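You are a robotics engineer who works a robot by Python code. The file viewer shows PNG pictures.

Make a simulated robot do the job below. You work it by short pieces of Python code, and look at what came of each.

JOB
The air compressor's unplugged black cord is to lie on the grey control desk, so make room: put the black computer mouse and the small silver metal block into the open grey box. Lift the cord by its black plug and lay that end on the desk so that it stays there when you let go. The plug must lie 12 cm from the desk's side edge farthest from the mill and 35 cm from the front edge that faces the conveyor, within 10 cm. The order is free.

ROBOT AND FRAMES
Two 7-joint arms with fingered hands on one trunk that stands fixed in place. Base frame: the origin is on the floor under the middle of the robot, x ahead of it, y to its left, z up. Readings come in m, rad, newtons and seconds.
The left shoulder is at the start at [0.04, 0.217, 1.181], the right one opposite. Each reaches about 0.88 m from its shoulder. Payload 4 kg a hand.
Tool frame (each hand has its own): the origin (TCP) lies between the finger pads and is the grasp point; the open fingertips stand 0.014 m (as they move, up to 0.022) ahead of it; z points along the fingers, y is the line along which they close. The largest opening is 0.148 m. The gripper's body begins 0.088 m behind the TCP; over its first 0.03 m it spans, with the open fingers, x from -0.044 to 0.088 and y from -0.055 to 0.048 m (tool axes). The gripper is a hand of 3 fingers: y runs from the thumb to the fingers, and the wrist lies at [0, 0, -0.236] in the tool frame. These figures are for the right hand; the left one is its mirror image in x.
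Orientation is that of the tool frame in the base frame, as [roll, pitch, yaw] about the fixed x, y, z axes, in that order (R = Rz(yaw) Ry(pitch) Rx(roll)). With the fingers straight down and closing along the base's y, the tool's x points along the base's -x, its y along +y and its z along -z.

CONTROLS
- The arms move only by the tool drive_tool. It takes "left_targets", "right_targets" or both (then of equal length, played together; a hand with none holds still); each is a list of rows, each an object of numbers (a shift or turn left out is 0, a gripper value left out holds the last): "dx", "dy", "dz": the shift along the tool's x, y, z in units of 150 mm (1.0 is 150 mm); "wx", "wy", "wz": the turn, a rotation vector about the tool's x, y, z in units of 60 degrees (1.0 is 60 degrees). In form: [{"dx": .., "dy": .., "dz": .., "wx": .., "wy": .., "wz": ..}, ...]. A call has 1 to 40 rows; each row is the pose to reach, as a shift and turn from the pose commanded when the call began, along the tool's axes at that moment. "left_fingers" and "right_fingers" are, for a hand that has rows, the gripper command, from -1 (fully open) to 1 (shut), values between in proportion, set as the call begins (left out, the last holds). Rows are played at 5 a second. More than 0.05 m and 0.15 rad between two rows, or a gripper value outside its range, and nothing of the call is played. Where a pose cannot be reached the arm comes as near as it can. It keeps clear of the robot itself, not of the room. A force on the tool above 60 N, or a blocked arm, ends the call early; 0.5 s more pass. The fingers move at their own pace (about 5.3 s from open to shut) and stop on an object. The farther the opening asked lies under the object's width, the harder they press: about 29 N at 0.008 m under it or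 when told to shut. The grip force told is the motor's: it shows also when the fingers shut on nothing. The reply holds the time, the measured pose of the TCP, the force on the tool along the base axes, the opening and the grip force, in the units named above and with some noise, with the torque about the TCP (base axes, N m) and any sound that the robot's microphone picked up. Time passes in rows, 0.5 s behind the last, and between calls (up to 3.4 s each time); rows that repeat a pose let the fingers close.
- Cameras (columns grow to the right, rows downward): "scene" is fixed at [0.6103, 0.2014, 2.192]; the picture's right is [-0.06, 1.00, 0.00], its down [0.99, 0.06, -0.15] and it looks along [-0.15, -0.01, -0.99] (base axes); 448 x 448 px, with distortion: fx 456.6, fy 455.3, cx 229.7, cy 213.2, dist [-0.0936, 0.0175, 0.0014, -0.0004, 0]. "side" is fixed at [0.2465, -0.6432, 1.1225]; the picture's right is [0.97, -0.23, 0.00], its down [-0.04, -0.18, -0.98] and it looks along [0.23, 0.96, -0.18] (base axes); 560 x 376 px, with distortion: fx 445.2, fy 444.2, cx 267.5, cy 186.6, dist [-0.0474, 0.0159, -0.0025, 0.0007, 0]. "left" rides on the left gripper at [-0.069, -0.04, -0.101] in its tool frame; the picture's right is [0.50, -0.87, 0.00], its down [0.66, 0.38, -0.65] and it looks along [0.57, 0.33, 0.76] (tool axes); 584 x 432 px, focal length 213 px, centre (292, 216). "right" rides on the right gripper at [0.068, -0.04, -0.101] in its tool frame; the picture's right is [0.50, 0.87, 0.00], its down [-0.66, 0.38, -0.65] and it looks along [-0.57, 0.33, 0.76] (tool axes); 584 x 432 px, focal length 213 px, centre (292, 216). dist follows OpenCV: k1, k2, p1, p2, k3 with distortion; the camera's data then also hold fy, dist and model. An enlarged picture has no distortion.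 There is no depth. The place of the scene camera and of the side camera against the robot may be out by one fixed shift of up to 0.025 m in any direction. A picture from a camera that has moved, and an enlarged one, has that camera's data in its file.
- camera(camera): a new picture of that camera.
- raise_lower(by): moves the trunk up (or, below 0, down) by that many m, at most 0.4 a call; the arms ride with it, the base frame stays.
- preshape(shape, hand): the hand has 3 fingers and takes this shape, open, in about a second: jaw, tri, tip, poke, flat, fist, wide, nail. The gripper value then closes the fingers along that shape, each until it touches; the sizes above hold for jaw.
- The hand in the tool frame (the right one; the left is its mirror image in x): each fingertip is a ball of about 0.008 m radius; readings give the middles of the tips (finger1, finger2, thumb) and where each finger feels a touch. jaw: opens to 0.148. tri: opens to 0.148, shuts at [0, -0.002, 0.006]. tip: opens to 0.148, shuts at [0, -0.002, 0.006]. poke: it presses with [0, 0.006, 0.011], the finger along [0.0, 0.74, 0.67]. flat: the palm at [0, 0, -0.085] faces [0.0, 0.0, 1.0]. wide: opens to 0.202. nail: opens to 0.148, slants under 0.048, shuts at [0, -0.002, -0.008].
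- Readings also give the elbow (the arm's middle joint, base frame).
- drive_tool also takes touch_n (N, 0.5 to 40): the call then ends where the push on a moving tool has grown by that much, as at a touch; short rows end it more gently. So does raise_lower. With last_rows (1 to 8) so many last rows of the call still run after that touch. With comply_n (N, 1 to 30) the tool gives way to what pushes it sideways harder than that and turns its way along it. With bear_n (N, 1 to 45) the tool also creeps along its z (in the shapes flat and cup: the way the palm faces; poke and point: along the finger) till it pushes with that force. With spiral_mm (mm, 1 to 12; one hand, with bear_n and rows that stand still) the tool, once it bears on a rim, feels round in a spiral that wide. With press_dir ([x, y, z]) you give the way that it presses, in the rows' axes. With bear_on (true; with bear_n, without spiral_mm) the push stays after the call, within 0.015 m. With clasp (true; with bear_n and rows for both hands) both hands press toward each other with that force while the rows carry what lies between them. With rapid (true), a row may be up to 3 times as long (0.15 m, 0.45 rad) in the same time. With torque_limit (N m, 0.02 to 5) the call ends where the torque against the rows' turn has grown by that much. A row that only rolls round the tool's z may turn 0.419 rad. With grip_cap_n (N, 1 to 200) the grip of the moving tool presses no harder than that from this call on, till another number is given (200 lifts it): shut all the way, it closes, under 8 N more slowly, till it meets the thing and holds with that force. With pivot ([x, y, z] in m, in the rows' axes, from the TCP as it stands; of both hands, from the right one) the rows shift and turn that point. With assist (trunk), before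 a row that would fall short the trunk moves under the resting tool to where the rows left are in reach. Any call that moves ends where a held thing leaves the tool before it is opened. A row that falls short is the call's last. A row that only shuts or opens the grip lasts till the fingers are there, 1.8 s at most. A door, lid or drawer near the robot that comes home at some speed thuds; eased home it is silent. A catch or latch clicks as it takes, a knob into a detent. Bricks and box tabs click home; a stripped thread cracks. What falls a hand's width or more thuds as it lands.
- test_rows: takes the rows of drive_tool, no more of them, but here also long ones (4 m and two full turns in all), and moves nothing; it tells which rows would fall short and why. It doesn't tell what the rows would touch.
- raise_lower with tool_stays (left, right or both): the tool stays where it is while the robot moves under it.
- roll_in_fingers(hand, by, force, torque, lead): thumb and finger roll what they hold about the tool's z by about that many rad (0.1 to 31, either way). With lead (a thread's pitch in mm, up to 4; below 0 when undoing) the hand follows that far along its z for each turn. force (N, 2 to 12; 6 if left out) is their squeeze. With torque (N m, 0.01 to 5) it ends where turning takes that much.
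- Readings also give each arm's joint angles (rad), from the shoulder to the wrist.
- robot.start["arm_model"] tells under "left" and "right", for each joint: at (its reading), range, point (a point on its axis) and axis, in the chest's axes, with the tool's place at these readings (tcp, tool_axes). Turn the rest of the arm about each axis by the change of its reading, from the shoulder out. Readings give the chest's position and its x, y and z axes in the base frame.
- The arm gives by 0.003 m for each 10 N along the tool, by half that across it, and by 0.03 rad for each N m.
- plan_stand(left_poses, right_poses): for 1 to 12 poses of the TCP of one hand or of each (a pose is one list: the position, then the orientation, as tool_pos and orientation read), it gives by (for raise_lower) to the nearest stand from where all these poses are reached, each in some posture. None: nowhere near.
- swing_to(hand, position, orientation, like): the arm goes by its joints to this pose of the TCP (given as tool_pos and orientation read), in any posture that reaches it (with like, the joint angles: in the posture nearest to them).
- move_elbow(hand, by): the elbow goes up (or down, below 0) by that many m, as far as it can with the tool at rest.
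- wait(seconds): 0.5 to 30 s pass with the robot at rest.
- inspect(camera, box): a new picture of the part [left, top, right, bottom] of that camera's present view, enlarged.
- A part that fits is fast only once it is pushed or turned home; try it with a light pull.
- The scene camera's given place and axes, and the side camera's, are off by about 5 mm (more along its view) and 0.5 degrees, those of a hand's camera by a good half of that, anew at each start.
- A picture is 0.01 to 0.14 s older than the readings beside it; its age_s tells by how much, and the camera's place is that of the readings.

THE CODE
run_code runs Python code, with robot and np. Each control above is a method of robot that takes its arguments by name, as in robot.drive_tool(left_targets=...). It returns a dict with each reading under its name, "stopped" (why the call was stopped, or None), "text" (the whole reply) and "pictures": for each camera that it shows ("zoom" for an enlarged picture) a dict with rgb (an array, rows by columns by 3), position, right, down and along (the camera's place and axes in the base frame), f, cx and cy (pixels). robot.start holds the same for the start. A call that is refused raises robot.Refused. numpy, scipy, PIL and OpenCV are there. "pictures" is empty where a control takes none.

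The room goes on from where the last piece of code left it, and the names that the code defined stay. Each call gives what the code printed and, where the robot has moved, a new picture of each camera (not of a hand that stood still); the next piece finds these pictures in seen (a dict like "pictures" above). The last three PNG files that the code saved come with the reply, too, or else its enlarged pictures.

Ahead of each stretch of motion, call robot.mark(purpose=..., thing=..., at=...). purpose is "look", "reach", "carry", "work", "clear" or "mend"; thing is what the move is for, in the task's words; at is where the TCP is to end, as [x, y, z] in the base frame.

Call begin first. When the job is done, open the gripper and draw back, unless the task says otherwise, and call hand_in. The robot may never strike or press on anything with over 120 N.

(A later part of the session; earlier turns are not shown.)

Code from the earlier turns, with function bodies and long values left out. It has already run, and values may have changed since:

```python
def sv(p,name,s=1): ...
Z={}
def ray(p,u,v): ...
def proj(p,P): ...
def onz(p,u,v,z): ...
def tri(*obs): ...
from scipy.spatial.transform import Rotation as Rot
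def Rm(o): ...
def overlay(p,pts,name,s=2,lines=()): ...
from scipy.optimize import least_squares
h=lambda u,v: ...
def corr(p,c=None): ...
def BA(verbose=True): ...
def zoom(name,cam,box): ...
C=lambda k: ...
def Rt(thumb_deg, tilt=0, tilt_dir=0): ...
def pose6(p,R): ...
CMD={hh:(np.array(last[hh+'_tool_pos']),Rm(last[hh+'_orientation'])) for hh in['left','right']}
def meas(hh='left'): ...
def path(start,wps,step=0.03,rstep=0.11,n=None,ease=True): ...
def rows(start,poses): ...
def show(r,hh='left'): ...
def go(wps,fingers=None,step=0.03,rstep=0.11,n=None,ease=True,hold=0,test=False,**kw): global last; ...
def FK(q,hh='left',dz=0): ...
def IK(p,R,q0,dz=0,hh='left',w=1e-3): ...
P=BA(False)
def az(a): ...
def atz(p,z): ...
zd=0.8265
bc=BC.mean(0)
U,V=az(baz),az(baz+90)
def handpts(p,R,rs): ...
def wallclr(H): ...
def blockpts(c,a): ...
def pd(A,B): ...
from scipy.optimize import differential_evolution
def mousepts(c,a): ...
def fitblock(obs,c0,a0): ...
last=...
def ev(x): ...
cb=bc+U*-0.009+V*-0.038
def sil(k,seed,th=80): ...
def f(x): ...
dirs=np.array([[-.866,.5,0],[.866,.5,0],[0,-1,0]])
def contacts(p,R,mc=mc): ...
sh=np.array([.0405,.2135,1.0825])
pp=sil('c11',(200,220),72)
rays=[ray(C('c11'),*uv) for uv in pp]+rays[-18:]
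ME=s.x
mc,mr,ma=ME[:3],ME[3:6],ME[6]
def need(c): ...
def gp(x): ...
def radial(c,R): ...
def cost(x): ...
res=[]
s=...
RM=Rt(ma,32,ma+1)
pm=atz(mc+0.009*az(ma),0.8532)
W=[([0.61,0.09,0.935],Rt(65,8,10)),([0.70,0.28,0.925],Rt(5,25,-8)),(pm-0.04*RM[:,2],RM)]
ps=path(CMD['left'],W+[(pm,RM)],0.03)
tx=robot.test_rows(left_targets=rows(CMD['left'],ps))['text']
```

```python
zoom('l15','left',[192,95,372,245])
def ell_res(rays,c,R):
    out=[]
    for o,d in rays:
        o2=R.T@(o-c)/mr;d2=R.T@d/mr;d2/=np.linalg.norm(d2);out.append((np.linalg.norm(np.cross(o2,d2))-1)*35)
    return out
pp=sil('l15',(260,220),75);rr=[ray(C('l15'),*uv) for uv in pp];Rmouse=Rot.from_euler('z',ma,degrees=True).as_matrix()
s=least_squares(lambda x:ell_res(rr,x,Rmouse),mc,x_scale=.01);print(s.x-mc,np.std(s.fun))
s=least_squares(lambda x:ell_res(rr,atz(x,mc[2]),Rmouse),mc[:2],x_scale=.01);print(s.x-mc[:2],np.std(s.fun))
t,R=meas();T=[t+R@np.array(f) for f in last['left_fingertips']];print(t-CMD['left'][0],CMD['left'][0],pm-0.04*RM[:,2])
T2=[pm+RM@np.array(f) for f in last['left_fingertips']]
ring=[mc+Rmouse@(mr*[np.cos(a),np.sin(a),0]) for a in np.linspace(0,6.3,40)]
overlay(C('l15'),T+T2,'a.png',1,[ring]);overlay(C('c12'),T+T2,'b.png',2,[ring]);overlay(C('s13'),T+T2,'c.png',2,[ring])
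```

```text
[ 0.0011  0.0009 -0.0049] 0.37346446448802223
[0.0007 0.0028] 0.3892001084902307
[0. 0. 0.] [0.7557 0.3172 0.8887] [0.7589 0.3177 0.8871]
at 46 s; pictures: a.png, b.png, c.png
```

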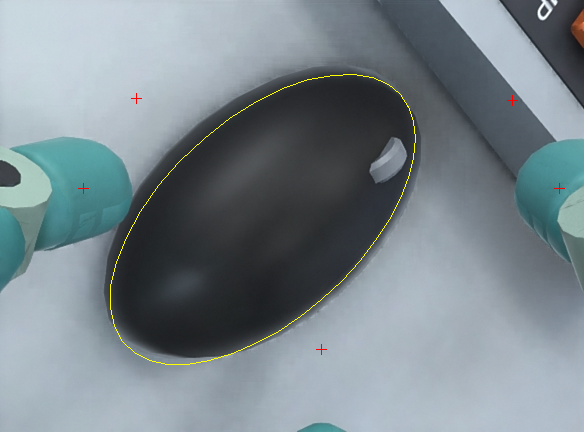

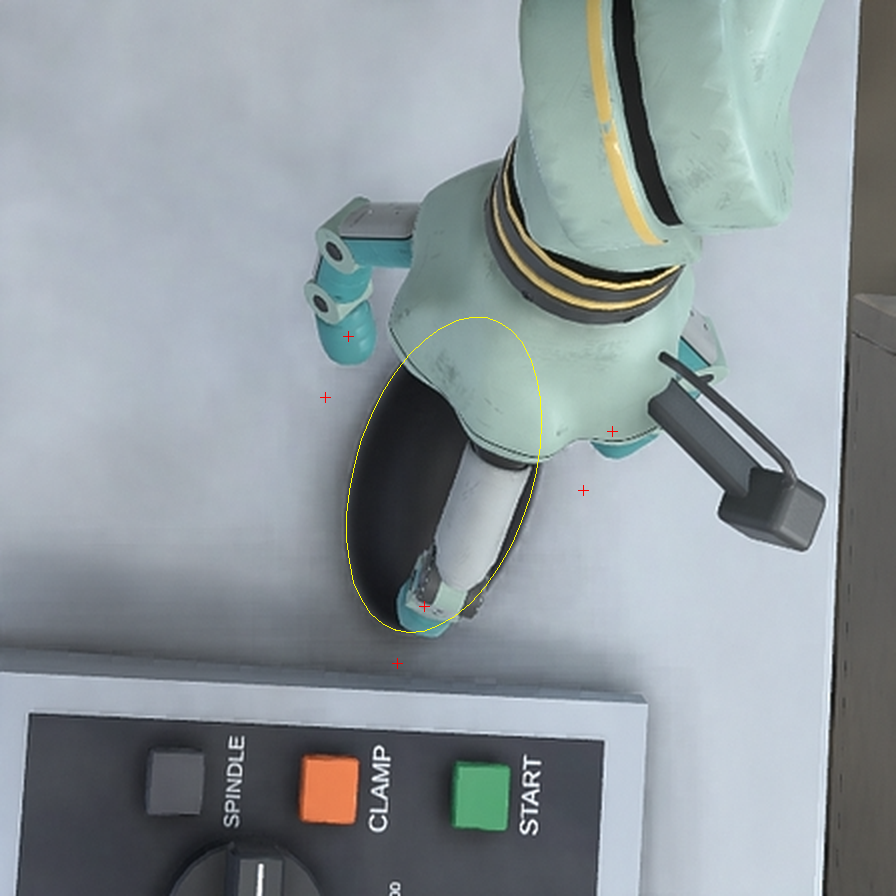

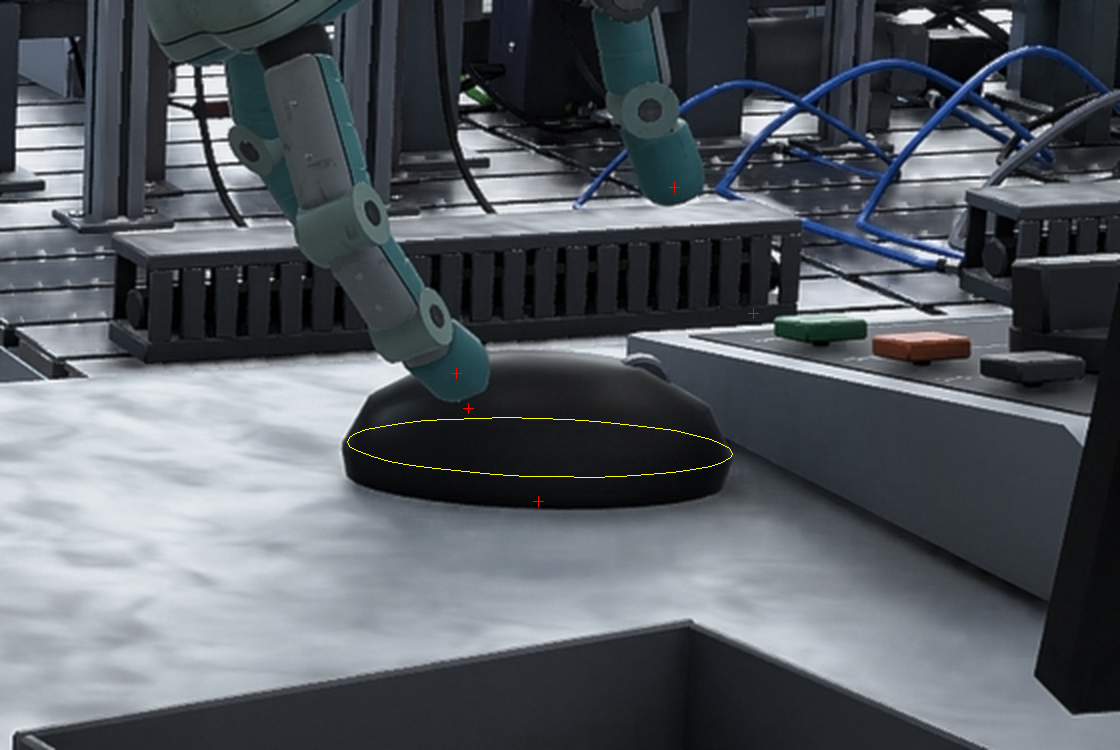

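```python
CMD['left']=(np.array([0.7565,0.3173,0.8884]),RM)
pm=pm+[0.001,0.001,0]
go([(pm,RM)],step=0.008,touch_n=2.0)
if np.linalg.norm(meas()[0]-pm)<0.005:
    go([CMD['left']],fingers=1,n=1,ease=False,grip_cap_n=7)
    for i in range(3):
        if last['left_grasp_force']>=6: break
        last=robot.wait(seconds=0.6);show(last)
zoom('l16','left',[192,115,372,265]);zoom('s14','side',[330,180,440,265]);
```

```text
stopped None t 48.0
left_tool_pos: [0.7807, 0.3147, 0.8531]
left_orientation: [-2.581, 0.007, -1.826]
left_wrist_force: [-0.6, 0.5, 0.1]
left_ft_torque: [-0.01, 0.01, 0.01]
left_gripper_width: 0.087
left_grasp_force: 0.2
left_shape: jaw
left_fingertips: [[-0.0457, 0.026, 0.0065], [0.045, 0.0265, 0.0057], [-0.0004, -0.0524, 0.0068]]
left_touch: [-, [0.0438, 0.0318, 0.0153], -]
left_joint angles: [1.557, 0.489, -1.66, 0.661, -1.756, 1.1, -0.4]
left_elbow: [0.3752, 0.3601, 1.0757]
left joints allow a turn about the tool's z of: [2.618, -3.491]
trunk travel left (down, up): [-0.253, 0.253]
chest position: [0.0057, -0.0003, 1.0821]
stopped None t 50.3
left_tool_pos: [0.7807, 0.3148, 0.853]
left_orientation: [-2.581, 0.007, -1.826]
left_wrist_force: [0.3, 0.9, 0.0]
left_mean force: [0.15, 0.13, 0.34]
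left_ft_torque: [-0.02, -0.02, -0.04]
left_gripper_width: 0.0496
left_grasp_force: 7.0
left_shape: jaw
left_fingertips: [[-0.0353, 0.0184, 0.006], [0.0345, 0.0201, 0.0057], [0.0, -0.0243, 0.0047]]
left_touch: [[-0.0287, 0.0201, 0.0072], [0.0299, 0.0204, 0.0065], [-0.0007, -0.0178, 0.0082]]
left_joint angles: [1.555, 0.489, -1.66, 0.661, -1.756, 1.1, -0.4]
left_elbow: [0.3752, 0.3601, 1.0757]
left joints allow a turn about the tool's z of: [2.618, -3.491]
trunk travel left (down, up): [-0.253, 0.253]
chest position: [0.0056, -0.0002, 1.0821]
at 50 s; pictures: scene, left, side, 102_zoom.png, 103_zoom.png
```

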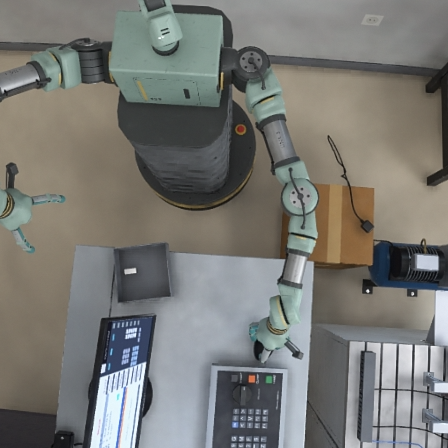

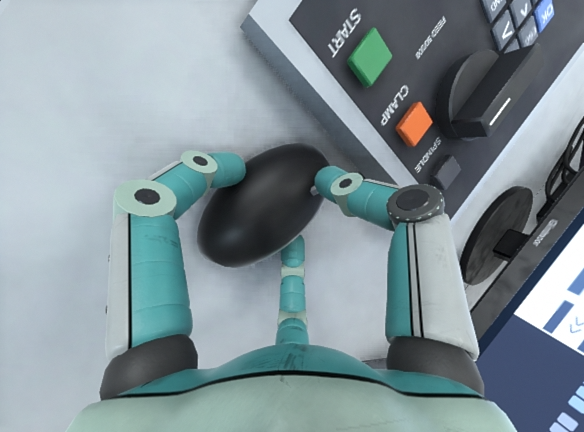

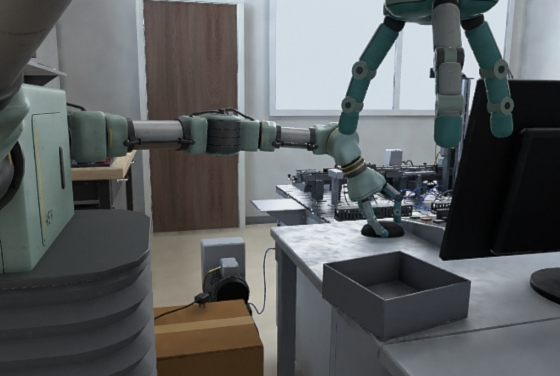

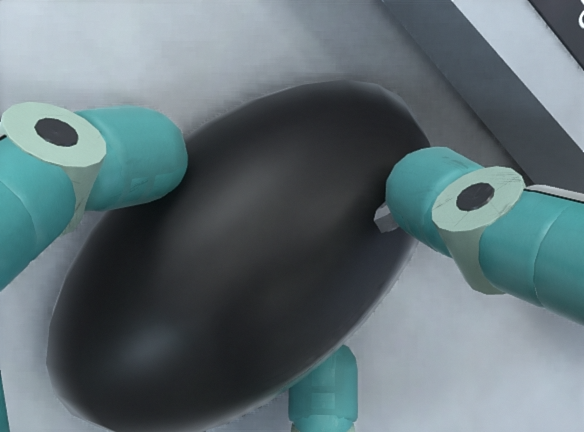

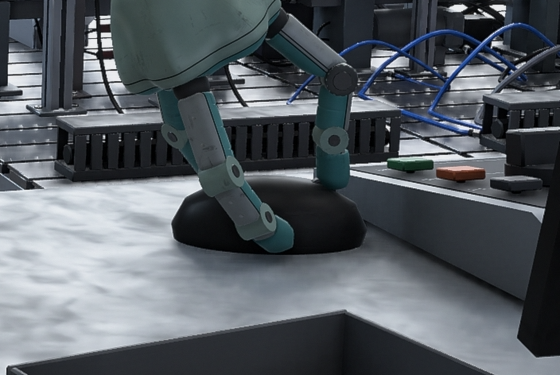

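```python
tg,Rg=meas();mouse_tool=Rg.T@(mc-tg);Rrel=RM.copy()
def Rmz(a): return Rot.from_euler('z',a-ma,degrees=True).as_matrix()@RM
cm=bc+U*0.0114+V*0.023;RMb=Rmz(41);pMb=atz(cm-RMb@mouse_tool,0.856)
robot.mark(purpose='carry',thing='black computer mouse',at=list(pMb))
go([(pm+[-0.006,-0.002,0.009],RM),([0.70,0.22,0.866],Rmz(2))],step=0.018)
zoom('l17','left',[192,115,372,265]);zoom('s15','side',[320,180,430,275]);
```

```text
stopped None t 53.5
left_tool_pos: [0.7008, 0.2185, 0.8669]
left_orientation: [-2.58, 0.014, -1.525]
left_wrist_force: [0.0, 0.1, -0.3]
left_ft_torque: [0.05, -0.01, 0.0]
left_gripper_width: 0.0479
left_grasp_force: 7.5
left_shape: jaw
left_fingertips: [[-0.0343, 0.018, 0.0066], [0.0349, 0.0179, 0.0059], [-0.0004, -0.0207, 0.004]]
left_touch: [[-0.0278, 0.0175, 0.007], [0.0282, 0.018, 0.0075], [-0.0007, -0.0139, 0.0088]]
left_joint angles: [1.696, 0.572, -1.84, 1.415, -2.274, 1.25, 0.682]
left_elbow: [0.3621, 0.3898, 1.1153]
left joints allow a turn about the tool's z of: [3.84, -2.793]
trunk travel left (down, up): [-0.253, 0.253]
chest position: [0.0056, -0.0005, 1.0821]
at 53 s; pictures: scene, left, side, 106_zoom.png, 107_zoom.png
```

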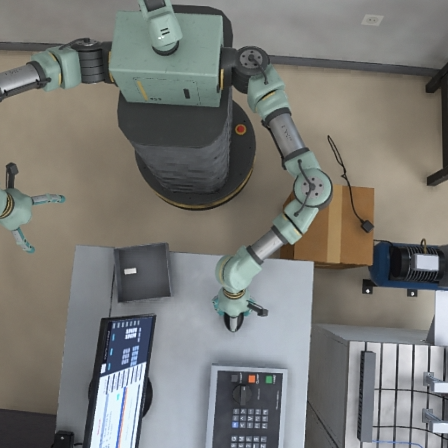

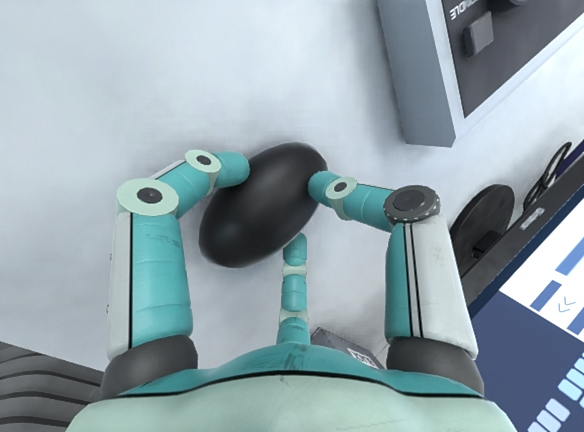

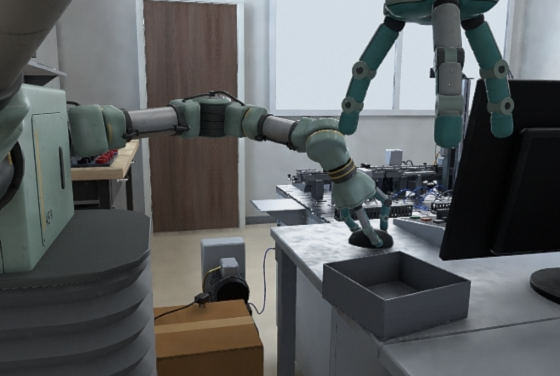

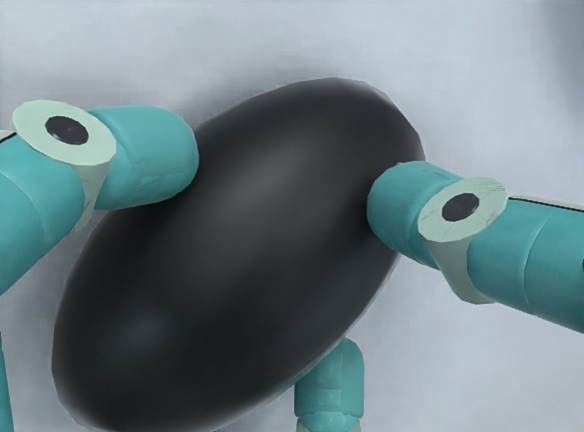

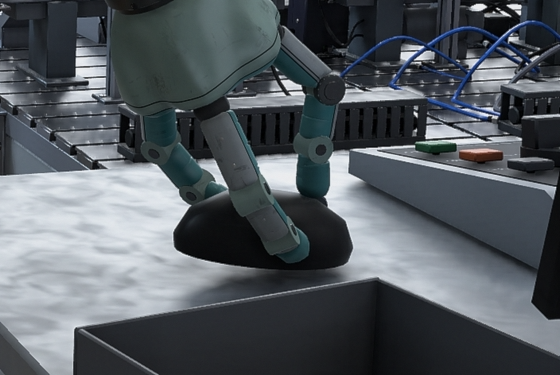

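```python
r=robot.inspect(camera='left',box=[192,115,372,265]);print(r['text'])
zoom('s16','side',[320,180,430,275]);
```

```text
2.88 times; it has an f, cx and cy of its own
at 53 s; pictures: 109_zoom.png, 110_zoom.png
```

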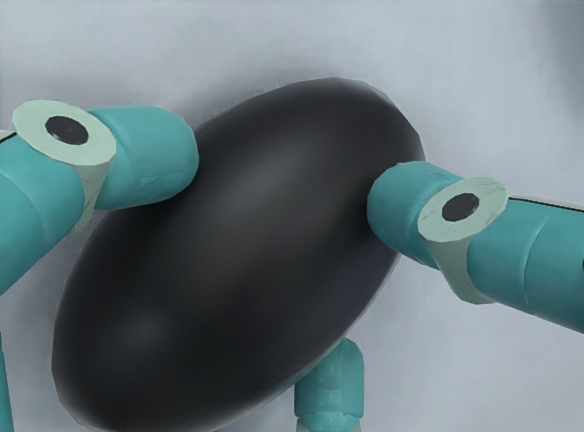

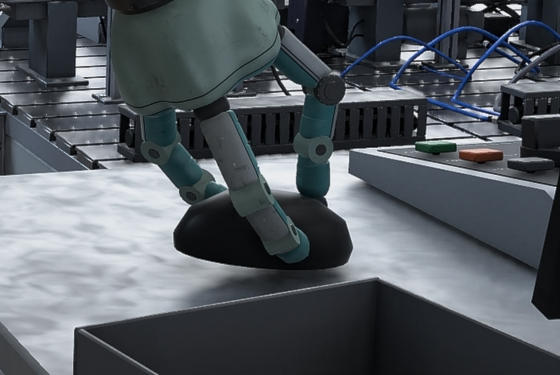

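```python
go([([0.655,0.14,0.872],Rmz(20))],step=0.018)
zoom('l18','left',[192,115,372,265]);zoom('s17','side',[310,185,420,280]);
```

```text
stopped None t 56.8
left_tool_pos: [0.6547, 0.1391, 0.8715]
left_orientation: [-2.582, 0.013, -1.214]
left_wrist_force: [0.1, -0.3, -1.5]
left_ft_torque: [0.01, -0.03, -0.02]
left_gripper_width: 0.0463
left_grasp_force: 7.4
left_shape: jaw
left_fingertips: [[-0.0343, 0.018, 0.0066], [0.0349, 0.0179, 0.0059], [0.0004, -0.0185, 0.0041]]
left_touch: [[-0.0293, 0.0188, 0.0065], [0.0296, 0.0196, 0.0062], [0.0004, -0.0146, 0.0095]]
left_joint angles: [1.749, 0.372, -1.887, 1.529, -2.438, 1.58, 1.141]
left_elbow: [0.3882, 0.3218, 1.135]
left joints allow a turn about the tool's z of: [4.363, -2.094]
trunk travel left (down, up): [-0.253, 0.253]
chest position: [0.0049, -0.0004, 1.0824]
at 57 s; pictures: scene, left, side, 112_zoom.png, 113_zoom.png
```

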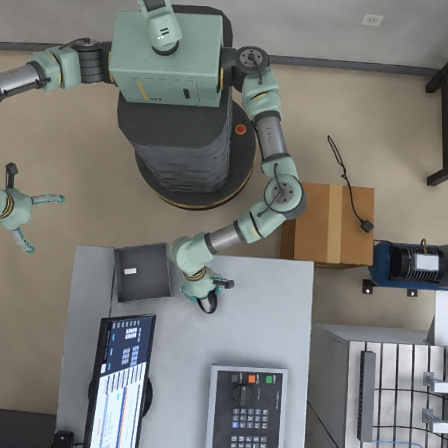

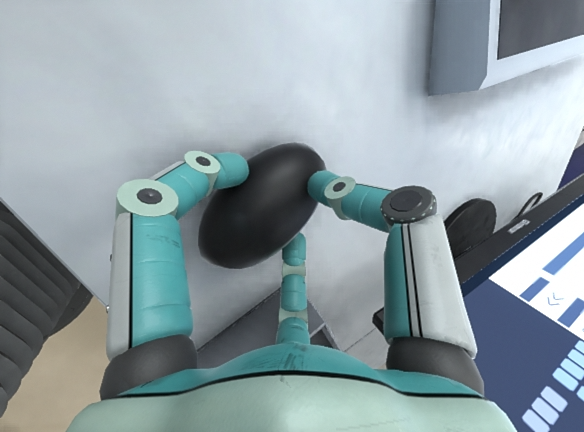

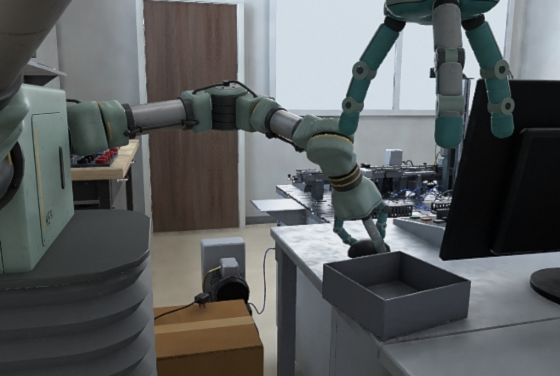

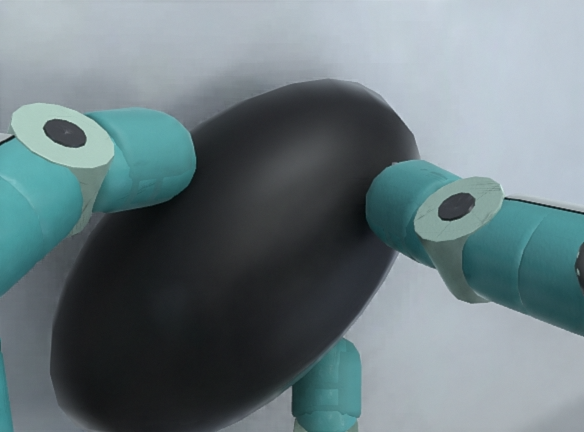

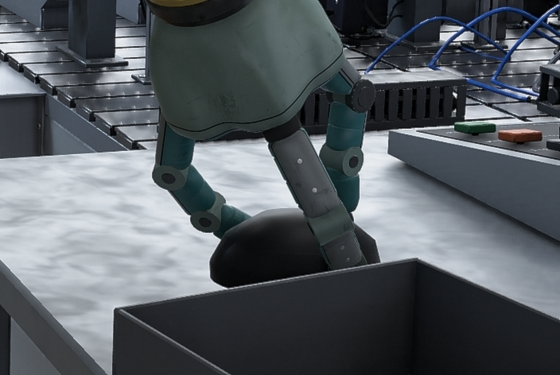

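```python
zoom('c13','scene',[95,225,195,325])
g=Z['c13']['rgb'].min(2)>235;g[:,300:]=0;ys,xs=np.nonzero(g);cb2=onz(C('c13'),xs.mean(),ys.mean(),.849);print(cb2,cb)
def place(x,th=33):
    cm=bc+U*x[0]+V*x[1];return atz(cm+0.011*az(x[2]),0.857),Rt(x[2],th,x[2]),cm
def ev2(x):
    p2,R2,cm=place(x);Hm=handpts(p2,R2,[.044]*3);M=mousepts(cm,x[2]);B=blockpts(cb2,190.7)
    return np.array([wallclr(Hm),wallclr(M),pd(B,M),pd(B,Hm)])
for am in [(25,26),(32,33),(40,50)]:
    s2=differential_evolution(lambda x:-ev2(x).min(),[(-.04,.04),(-.04,.04),am],maxiter=30,popsize=10,seed=1,polish=False);print('  ',s2.x,ev2(s2.x))
    pMb,RMb,cm=place(s2.x)
    go([([0.65,0.125,0.915],Rmz(22)),([0.632,0.06,0.938],Rmz(am[0]-3)),(atz(pMb+[0.002,0.006,0],0.933),RMb),(atz(pMb,0.90),RMb),(pMb,RMb)],test=True)
```

```text
[ 0.5882 -0.0861  0.849 ] [ 0.589  -0.093   0.8862]
   [ 0.0137  0.0157 25.9995] [0.0007 0.0102 0.0011 0.0007]
13 every row is in reach
left fingertips at the last pose, as now bent (base frame): [[0.588, -0.007, 0.842], [0.619, -0.068, 0.842], [0.63, -0.024, 0.864]]
   [ 0.0134  0.0201 32.9805] [0.003  0.0119 0.003  0.0039]
13 every row is in reach
left fingertips at the last pose, as now bent (base frame): [[0.584, -0.004, 0.842], [0.621, -0.062, 0.842], [0.627, -0.016, 0.864]]
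   [ 0.0099  0.0266 46.4109] [0.0058 0.0078 0.0058 0.0114]
13 every row is in reach
left fingertips at the last pose, as now bent (base frame): [[0.573, -0.004, 0.842], [0.623, -0.051, 0.842], [0.618, -0.006, 0.864]]
at 57 s; pictures: scene, side, 115_zoom.png
```

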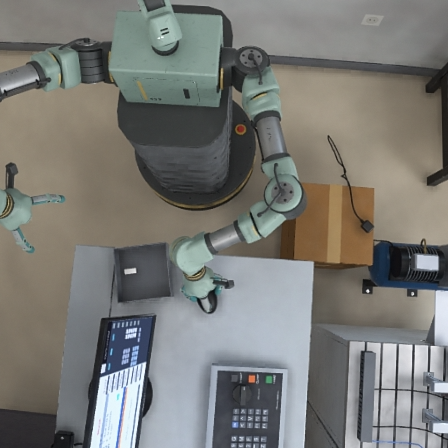

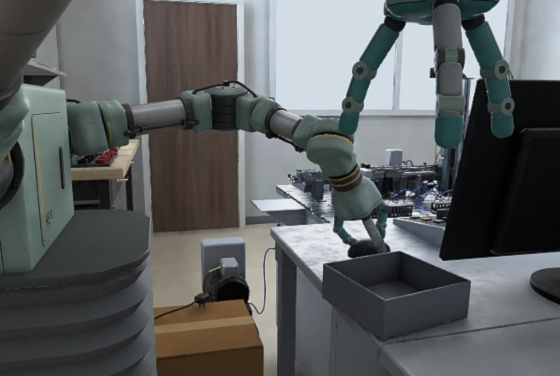

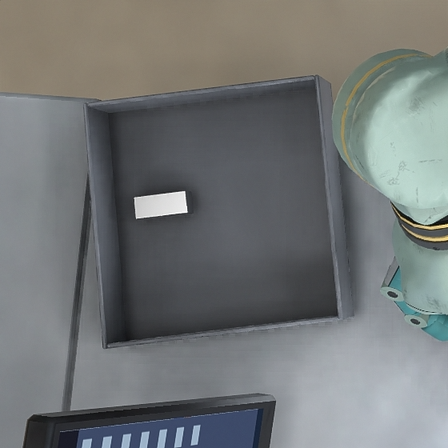

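```python
cb2=onz(C('c13'),161,205,.849);print(cb2)
s2=differential_evolution(lambda x:-ev2(x).min(),[(-.04,.04),(-.04,.04),(40,48)],maxiter=40,popsize=10,seed=1,polish=False);print('  ',s2.x,ev2(s2.x))
pMb,RMb,cm=place(s2.x)
robot.mark(purpose='carry',thing='black computer mouse',at=list(pMb))
go([([0.65,0.128,0.915],Rmz(22)),([0.632,0.06,0.938],Rmz(35)),(atz(pMb+[0.002,0.004,0],0.932),RMb),(atz(pMb,0.895),RMb)],step=0.022)
zoom('s18','side',[300,190,480,345])
if last['stopped'] is None and np.linalg.norm(last['left_wrist_force'])<3.5:
    go([(atz(pMb,0.854),RMb)],step=0.006,touch_n=2.5)
zoom('s19','side',[300,190,480,345]);
```

```text
[ 0.5892 -0.0954  0.849 ]
   [ 0.0084  0.0227 46.209 ] [0.0095 0.0118 0.0095 0.0108]
stopped None t 60.2
left_tool_pos: [0.6045, -0.0242, 0.8964]
left_orientation: [-2.562, 0.002, -0.759]
left_wrist_force: [0.5, -0.1, -0.3]
left_ft_torque: [0.04, -0.02, -0.01]
left_gripper_width: 0.0473
left_grasp_force: 7.5
left_shape: jaw
left_fingertips: [[-0.0343, 0.018, 0.0066], [0.0349, 0.0179, 0.0059], [0.0004, -0.0185, 0.0041]]
left_touch: [[-0.0283, 0.0184, 0.0073], [0.0295, 0.0197, 0.0077], [0.0004, -0.0145, 0.0091]]
left_joint angles: [1.792, -0.161, -1.913, 1.136, -2.363, 1.96, 1.44]
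left_elbow: [0.3895, 0.1278, 1.15]
left joints allow a turn about the tool's z of: [4.538, -1.745]
trunk travel left (down, up): [-0.253, 0.253]
chest position: [0.0046, -0.0022, 1.0821]
stopped stopped in row 10 (left hand): the force on the tool changed by as much as was asked; the commanded pose now lies on the row's line, as far along as the tool got t 62.8
left_tool_pos: [0.6031, -0.0211, 0.8618]
left_orientation: [-2.566, -0.004, -0.762]
left_wrist_force: [-0.2, 0.9, 0.3]
left_ft_torque: [0.05, -0.02, -0.02]
left_gripper_width: 0.0487
left_grasp_force: 5.7
left_shape: jaw
left_fingertips: [[-0.0339, 0.0177, 0.005], [0.0339, 0.018, 0.0045], [0.0, -0.0186, 0.003]]
left_touch: [[-0.0278, 0.0178, 0.0063], [0.028, 0.0189, 0.007], [0.0004, -0.0147, 0.009]]
left_joint angles: [1.731, -0.152, -1.927, 1.157, -2.393, 1.922, 1.499]
left_elbow: [0.3946, 0.1339, 1.1309]
left joints allow a turn about the tool's z of: [4.538, -1.745]
trunk travel left (down, up): [-0.253, 0.253]
chest position: [0.0046, -0.0022, 1.0821]
stopped in row 10 (left hand): the force on the tool changed by as much as was asked; the commanded pose now lies on the row's line, as far along as the tool got
at 63 s; pictures: scene, left, side, 121_zoom.png, 123_zoom.png
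```

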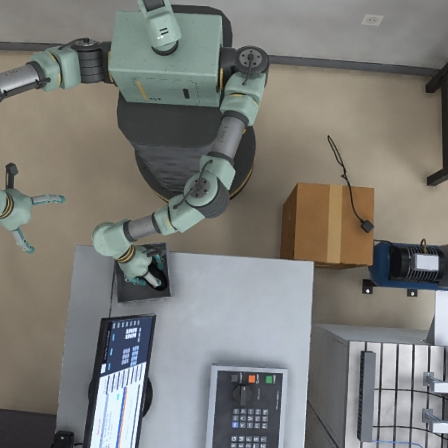

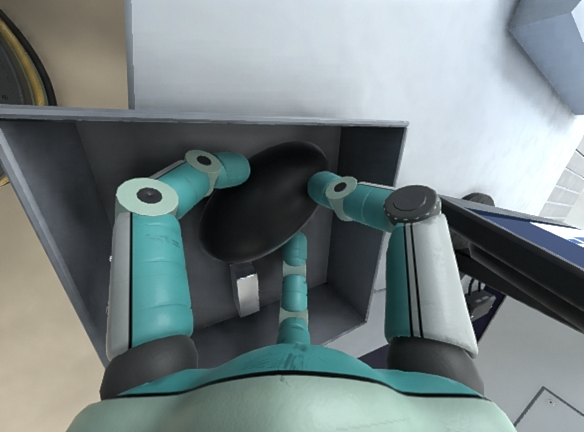

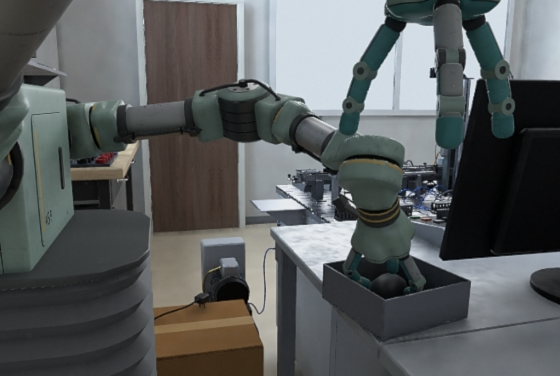

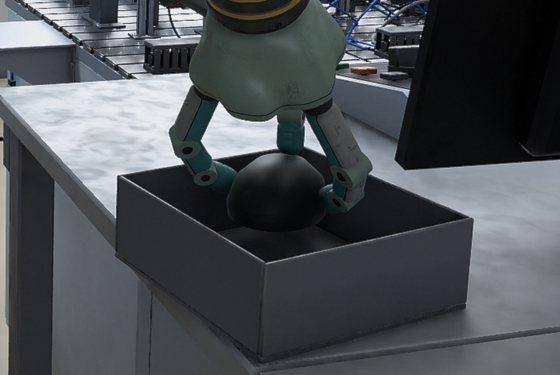

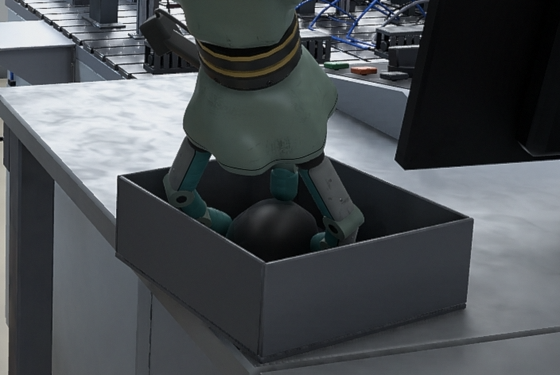

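```python
robot.mark(purpose='clear',thing='black computer mouse',at=[0.595,-0.01,0.945])
CMD['left']=(atz(pMb,0.861),RMb)
go([CMD['left']],fingers=0.03,n=1,ease=False)
go([(atz(pMb,0.90),RMb),([0.595,-0.01,0.945],Rt(47,28,47))],step=0.025)
zoom('s20','side',[300,190,480,345]);zoom('c14','scene',[320,125,420,260]);
```

```text
stopped None t 64.1
left_tool_pos: [0.6029, -0.0213, 0.8619]
left_orientation: [-2.566, -0.003, -0.761]
left_wrist_force: [-0.7, 0.6, -1.0]
left_mean force: [0.06, 0.24, 0.15]
left_ft_torque: [-0.01, -0.02, 0.01]
left_gripper_width: 0.0728
left_grasp_force: 0.0
left_shape: jaw
left_fingertips: [[-0.0387, 0.0211, 0.006], [0.0409, 0.0215, 0.0048], [0.0005, -0.044, 0.006]]
left_joint angles: [1.731, -0.15, -1.925, 1.159, -2.393, 1.92, 1.499]
left_elbow: [0.3952, 0.1365, 1.1273]
left joints allow a turn about the tool's z of: [4.538, -1.745]
trunk travel left (down, up): [-0.253, 0.253]
chest position: [0.0045, -0.0022, 1.0821]
stopped None t 66.2
left_tool_pos: [0.5956, -0.01, 0.9461]
left_orientation: [-2.649, 0.0, -0.753]
left_wrist_force: [0.4, 0.1, 1.3]
left_ft_torque: [0.0, -0.01, 0.0]
left_gripper_width: 0.0728
left_grasp_force: 0.1
left_shape: jaw
left_fingertips: [[-0.0387, 0.0211, 0.006], [0.0388, 0.0222, 0.0054], [0.0005, -0.044, 0.006]]
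left_joint angles: [1.887, -0.084, -1.852, 1.185, -2.267, 1.998, 1.37]
left_elbow: [0.3857, 0.1576, 1.1836]
left joints allow a turn about the tool's z of: [4.363, -1.92]
trunk travel left (down, up): [-0.253, 0.253]
chest position: [0.0045, -0.0022, 1.0821]
at 66 s; pictures: scene, left, side, 127_zoom.png, 128_zoom.png
```

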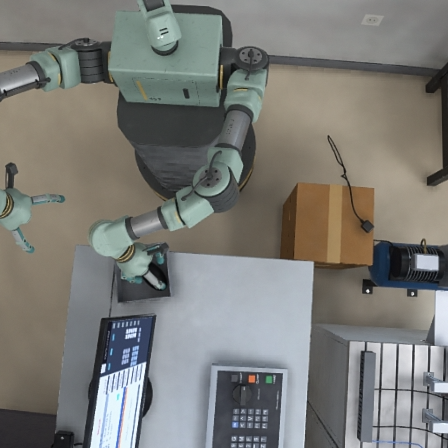

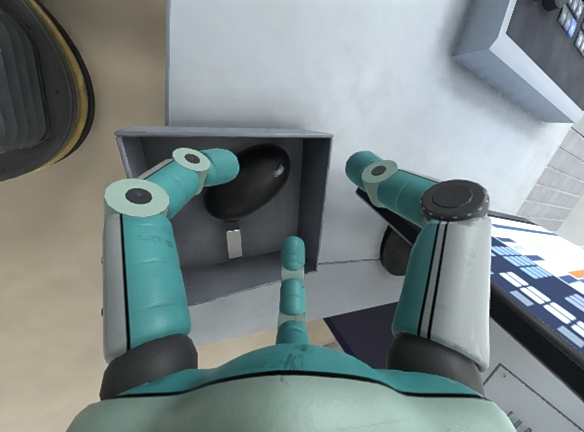

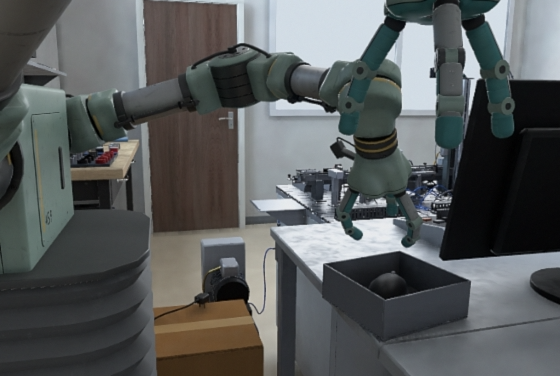

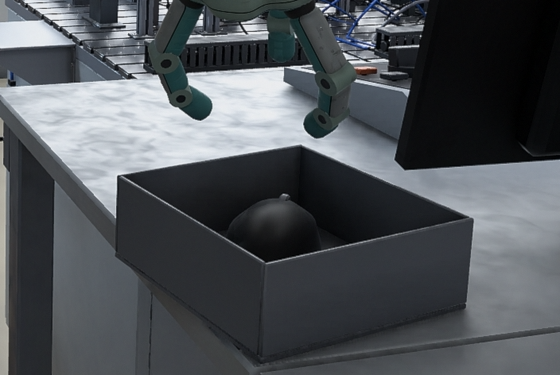

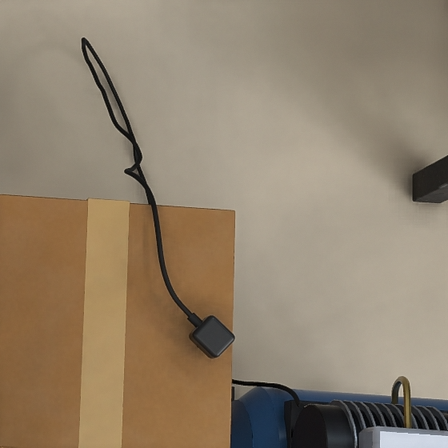

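```python
pc=P['plug'].copy();ap=50;pp_=pc+0.001*az(ap)
W=[([0.53,0.28,0.96],Rt(49,12,47)),([0.42,0.58,0.92],Rt(ap,3,47)),(atz(pp_+[0.004,-0.01,0],0.79),Rt(ap)),(atz(pp_,0.68),Rt(ap))]
ps=path(CMD['left'],W,0.04);tx=robot.test_rows(left_targets=rows(CMD['left'],ps))['text'];print(len(ps),tx,max(np.linalg.norm(a[0]-b[0]) for a,b in zip(ps,ps[1:])))
if tx.startswith('every row'):
    robot.mark(purpose='reach',thing='black plug',at=list(atz(pp_,0.537)))
    go(W,fingers=0.15,step=0.04)
    last=robot.raise_lower(by=-0.1);show(last);CMD['left']=(meas()[0],Rt(ap))
    zoom('l19','left',[212,95,372,245]);zoom('s21','side',[150,255,260,335])
```

```text
26 every row is in reach
left fingertips at the last pose, as now bent (base frame): [[0.318, 0.703, 0.671], [0.378, 0.653, 0.673], [0.39, 0.727, 0.671]] 0.04424554421619731
stopped None t 72.5
left_tool_pos: [0.3621, 0.6948, 0.6782]
left_orientation: [3.139, -0.003, -0.701]
left_wrist_force: [-0.3, 0.6, -0.6]
left_ft_torque: [0.0, 0.04, 0.01]
left_gripper_width: 0.0615
left_grasp_force: 0.0
left_shape: jaw
left_fingertips: [[-0.0343, 0.0205, 0.0057], [0.0339, 0.0199, 0.0064], [0.0002, -0.0388, 0.006]]
left_joint angles: [1.447, 1.319, -2.117, 0.972, -1.501, 1.189, 0.091]
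left_elbow: [0.1526, 0.5619, 1.0545]
left joints allow a turn about the tool's z of: [2.967, -2.967]
trunk travel left (down, up): [-0.253, 0.253]
chest position: [0.0043, 0.0016, 1.0819]
stopped None t 74.4
left_tool_pos: [0.3614, 0.6951, 0.5786]
left_orientation: [3.138, -0.003, -0.701]
left_wrist_force: [0.2, -0.1, -0.9]
left_ft_torque: [0.02, 0.0, 0.0]
left_gripper_width: 0.0615
left_grasp_force: 0.0
left_shape: jaw
left_fingertips: [[-0.0343, 0.0205, 0.0057], [0.0339, 0.0199, 0.0064], [0.0002, -0.0388, 0.006]]
left_joint angles: [1.477, 1.318, -2.157, 0.974, -1.485, 1.185, 0.089]
left_elbow: [0.1542, 0.5636, 0.9553]
trunk travel left (down, up): [-0.153, 0.353]
chest position: [0.0029, -0.0, 0.9818]
at 74 s; pictures: scene, right, left, side, 133_zoom.png, 134_zoom.png
```

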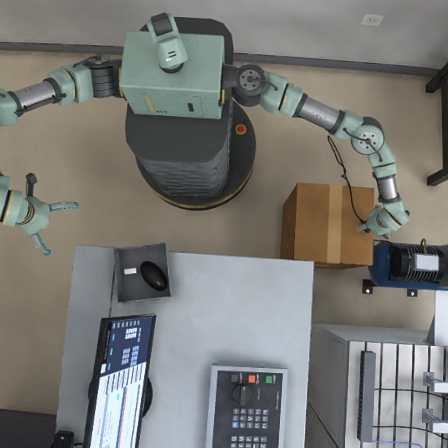

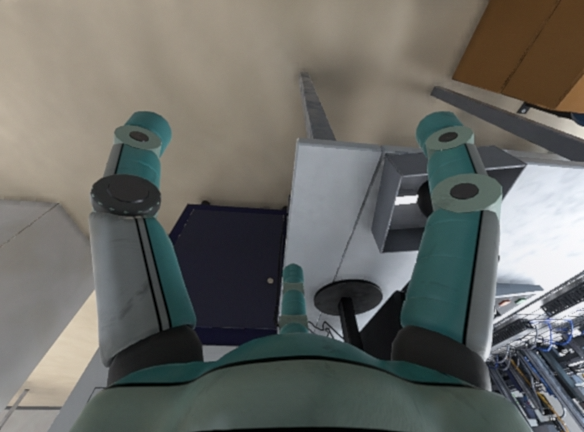

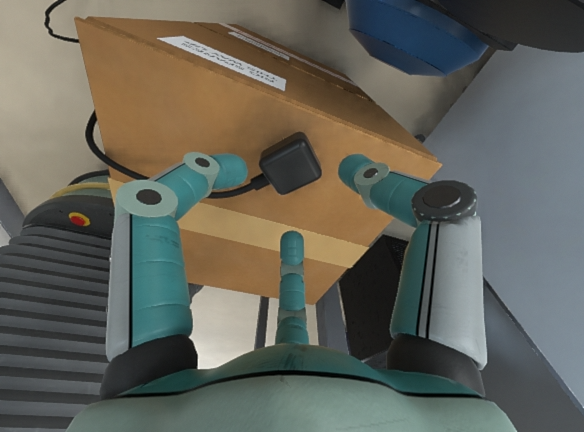

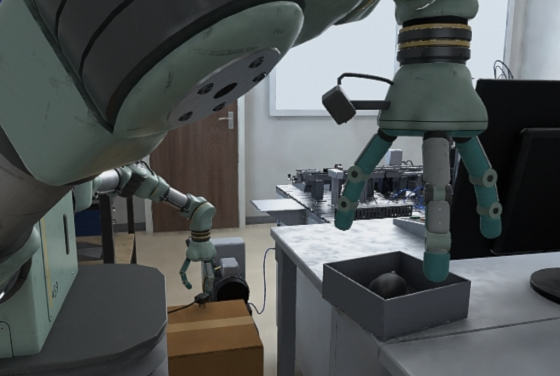

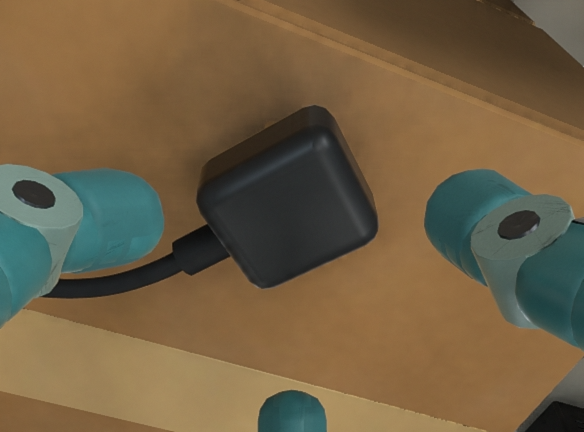

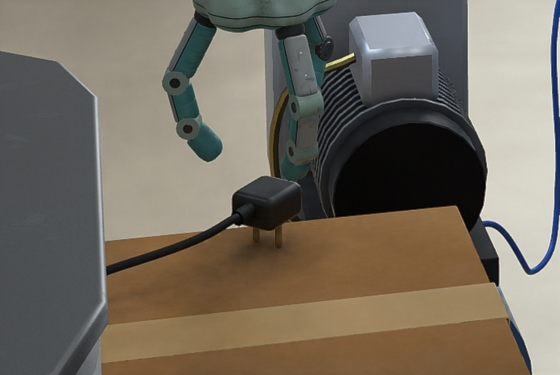

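```python
t,R=meas();T=[t+R@np.array(f) for f in last['left_fingertips']]
def rect(c,a,l,w,z): return [atz(c+az(a)*i*l/2+az(a+90)*j*w/2,z) for i,j in[(1,1),(1,-1),(-1,-1),(-1,1),(1,1)]]
L=[rect(pc,ap,.039,.035,.5426),rect(pc,ap,.039,.035,.519)]
overlay(C('l19'),T,'a.png',2,L);overlay(C('s21'),T,'b.png',2,L)
print(onz(C('l19'),291,217,.5426),tri((C('l19'),291,217),(C('s21'),267,187)))
```

```text
[0.3597 0.6952 0.5426] (array([0.3601, 0.6951, 0.5425]), [0.0004, 0.0004])
at 74 s; pictures: a.png, b.png
```

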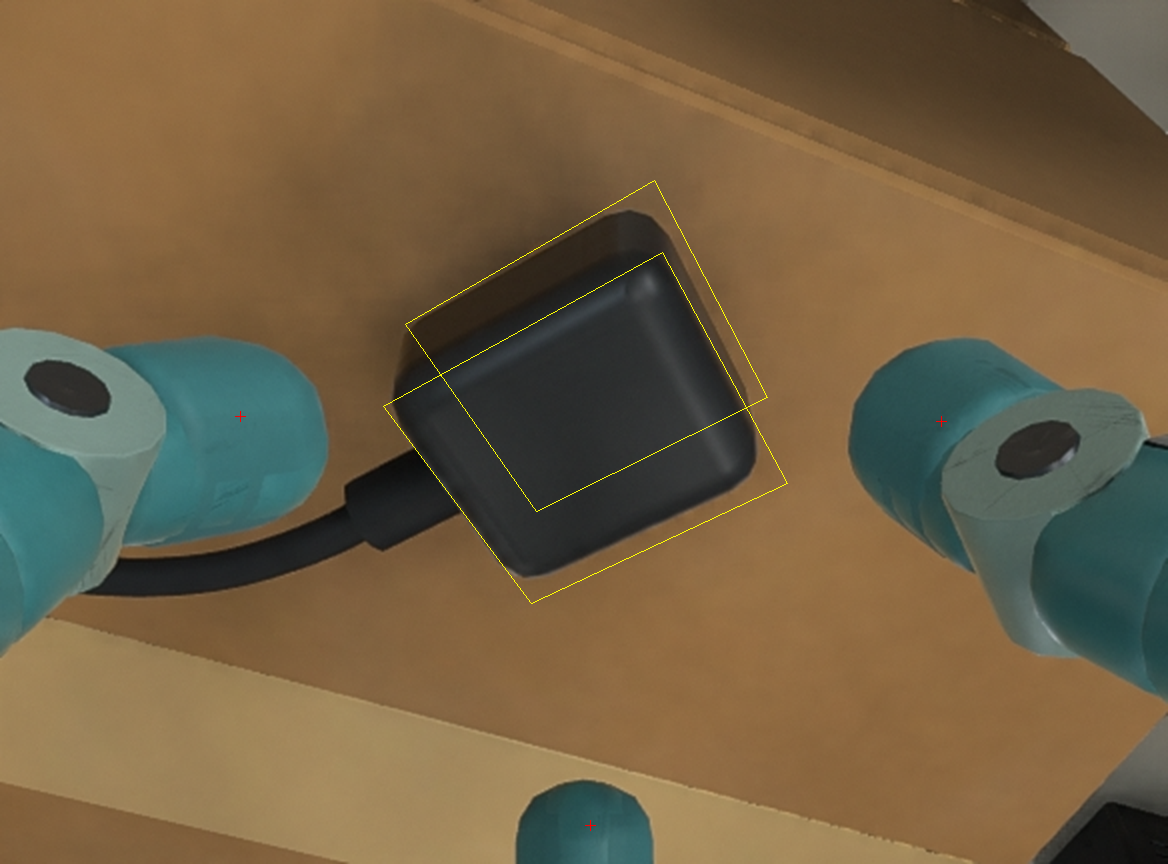

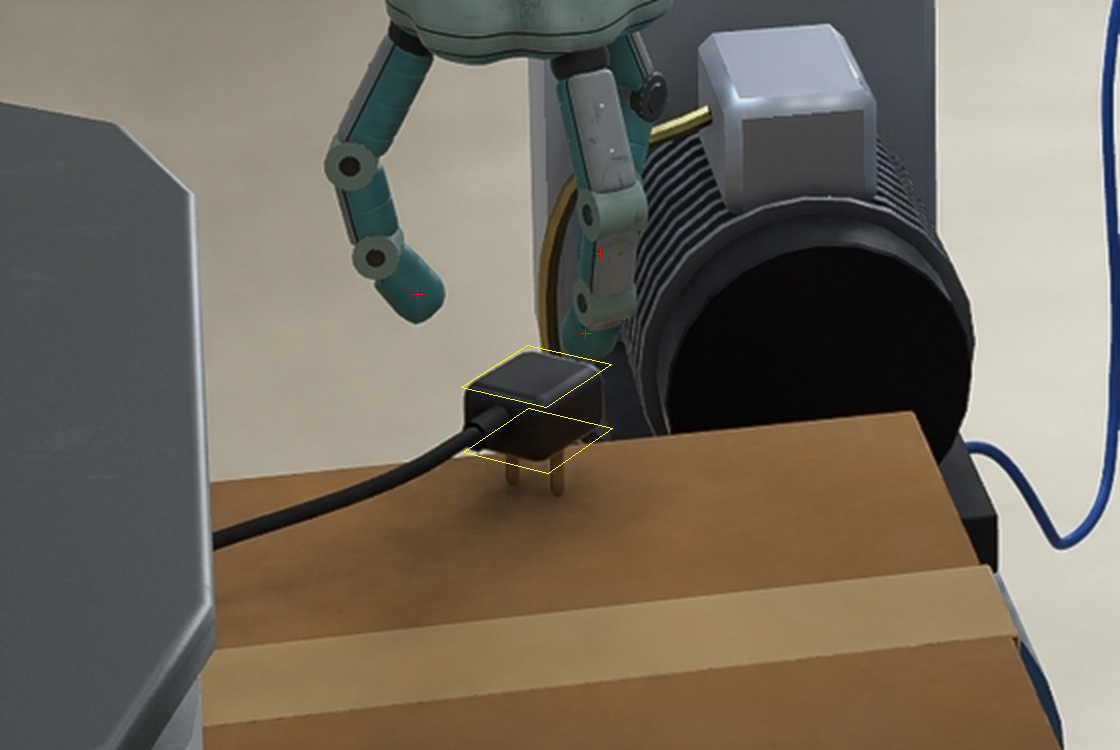

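```python
pc=np.array([0.360,0.695,0.5425]);pp_=pc+0.003*az(ap)
go([(atz(pp_,0.5365),Rt(ap))],step=0.012)
go([CMD['left']],fingers=1,n=1,ease=False,grip_cap_n=9)
zoom('l20','left',[212,135,372,275]);zoom('s22','side',[150,255,260,335]);
```

```text
stopped None t 76.3
left_tool_pos: [0.3635, 0.6967, 0.5364]
left_orientation: [3.138, -0.003, -0.699]
left_wrist_force: [-0.4, 0.9, 0.2]
left_ft_torque: [-0.01, 0.01, 0.01]
left_gripper_width: 0.0615
left_grasp_force: 0.1
left_shape: jaw
left_fingertips: [[-0.0343, 0.0205, 0.0057], [0.0339, 0.0199, 0.0064], [0.0002, -0.0388, 0.006]]
left_joint angles: [1.288, 1.234, -2.107, 0.833, -1.319, 1.096, 0.017]
left_elbow: [0.1754, 0.5538, 0.9264]
left joints allow a turn about the tool's z of: [2.967, -2.967]
trunk travel left (down, up): [-0.153, 0.353]
chest position: [0.0031, 0.0001, 0.9818]
stopped None t 78.1
left_tool_pos: [0.3636, 0.6965, 0.5359]
left_orientation: [3.138, -0.003, -0.701]
left_wrist_force: [-0.6, -0.7, -0.5]
left_mean force: [-0.26, -0.18, -0.03]
left_ft_torque: [-0.01, 0.03, -0.01]
left_gripper_width: 0.035
left_grasp_force: 9.0
left_shape: jaw
left_fingertips: [[-0.025, 0.0143, 0.0052], [0.0223, 0.0125, 0.005], [0.0, -0.0207, 0.005]]
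left_touch: [[-0.0185, 0.0139, 0.0051], [0.0174, 0.013, 0.0048], [0.0, -0.0151, 0.006]]
left_joint angles: [1.286, 1.234, -2.107, 0.833, -1.319, 1.094, 0.017]
left_elbow: [0.1754, 0.5538, 0.9264]
left joints allow a turn about the tool's z of: [2.967, -2.967]
trunk travel left (down, up): [-0.153, 0.353]
chest position: [0.0031, 0.0001, 0.9818]
at 78 s; pictures: scene, left, side, 138_zoom.png, 139_zoom.png
```

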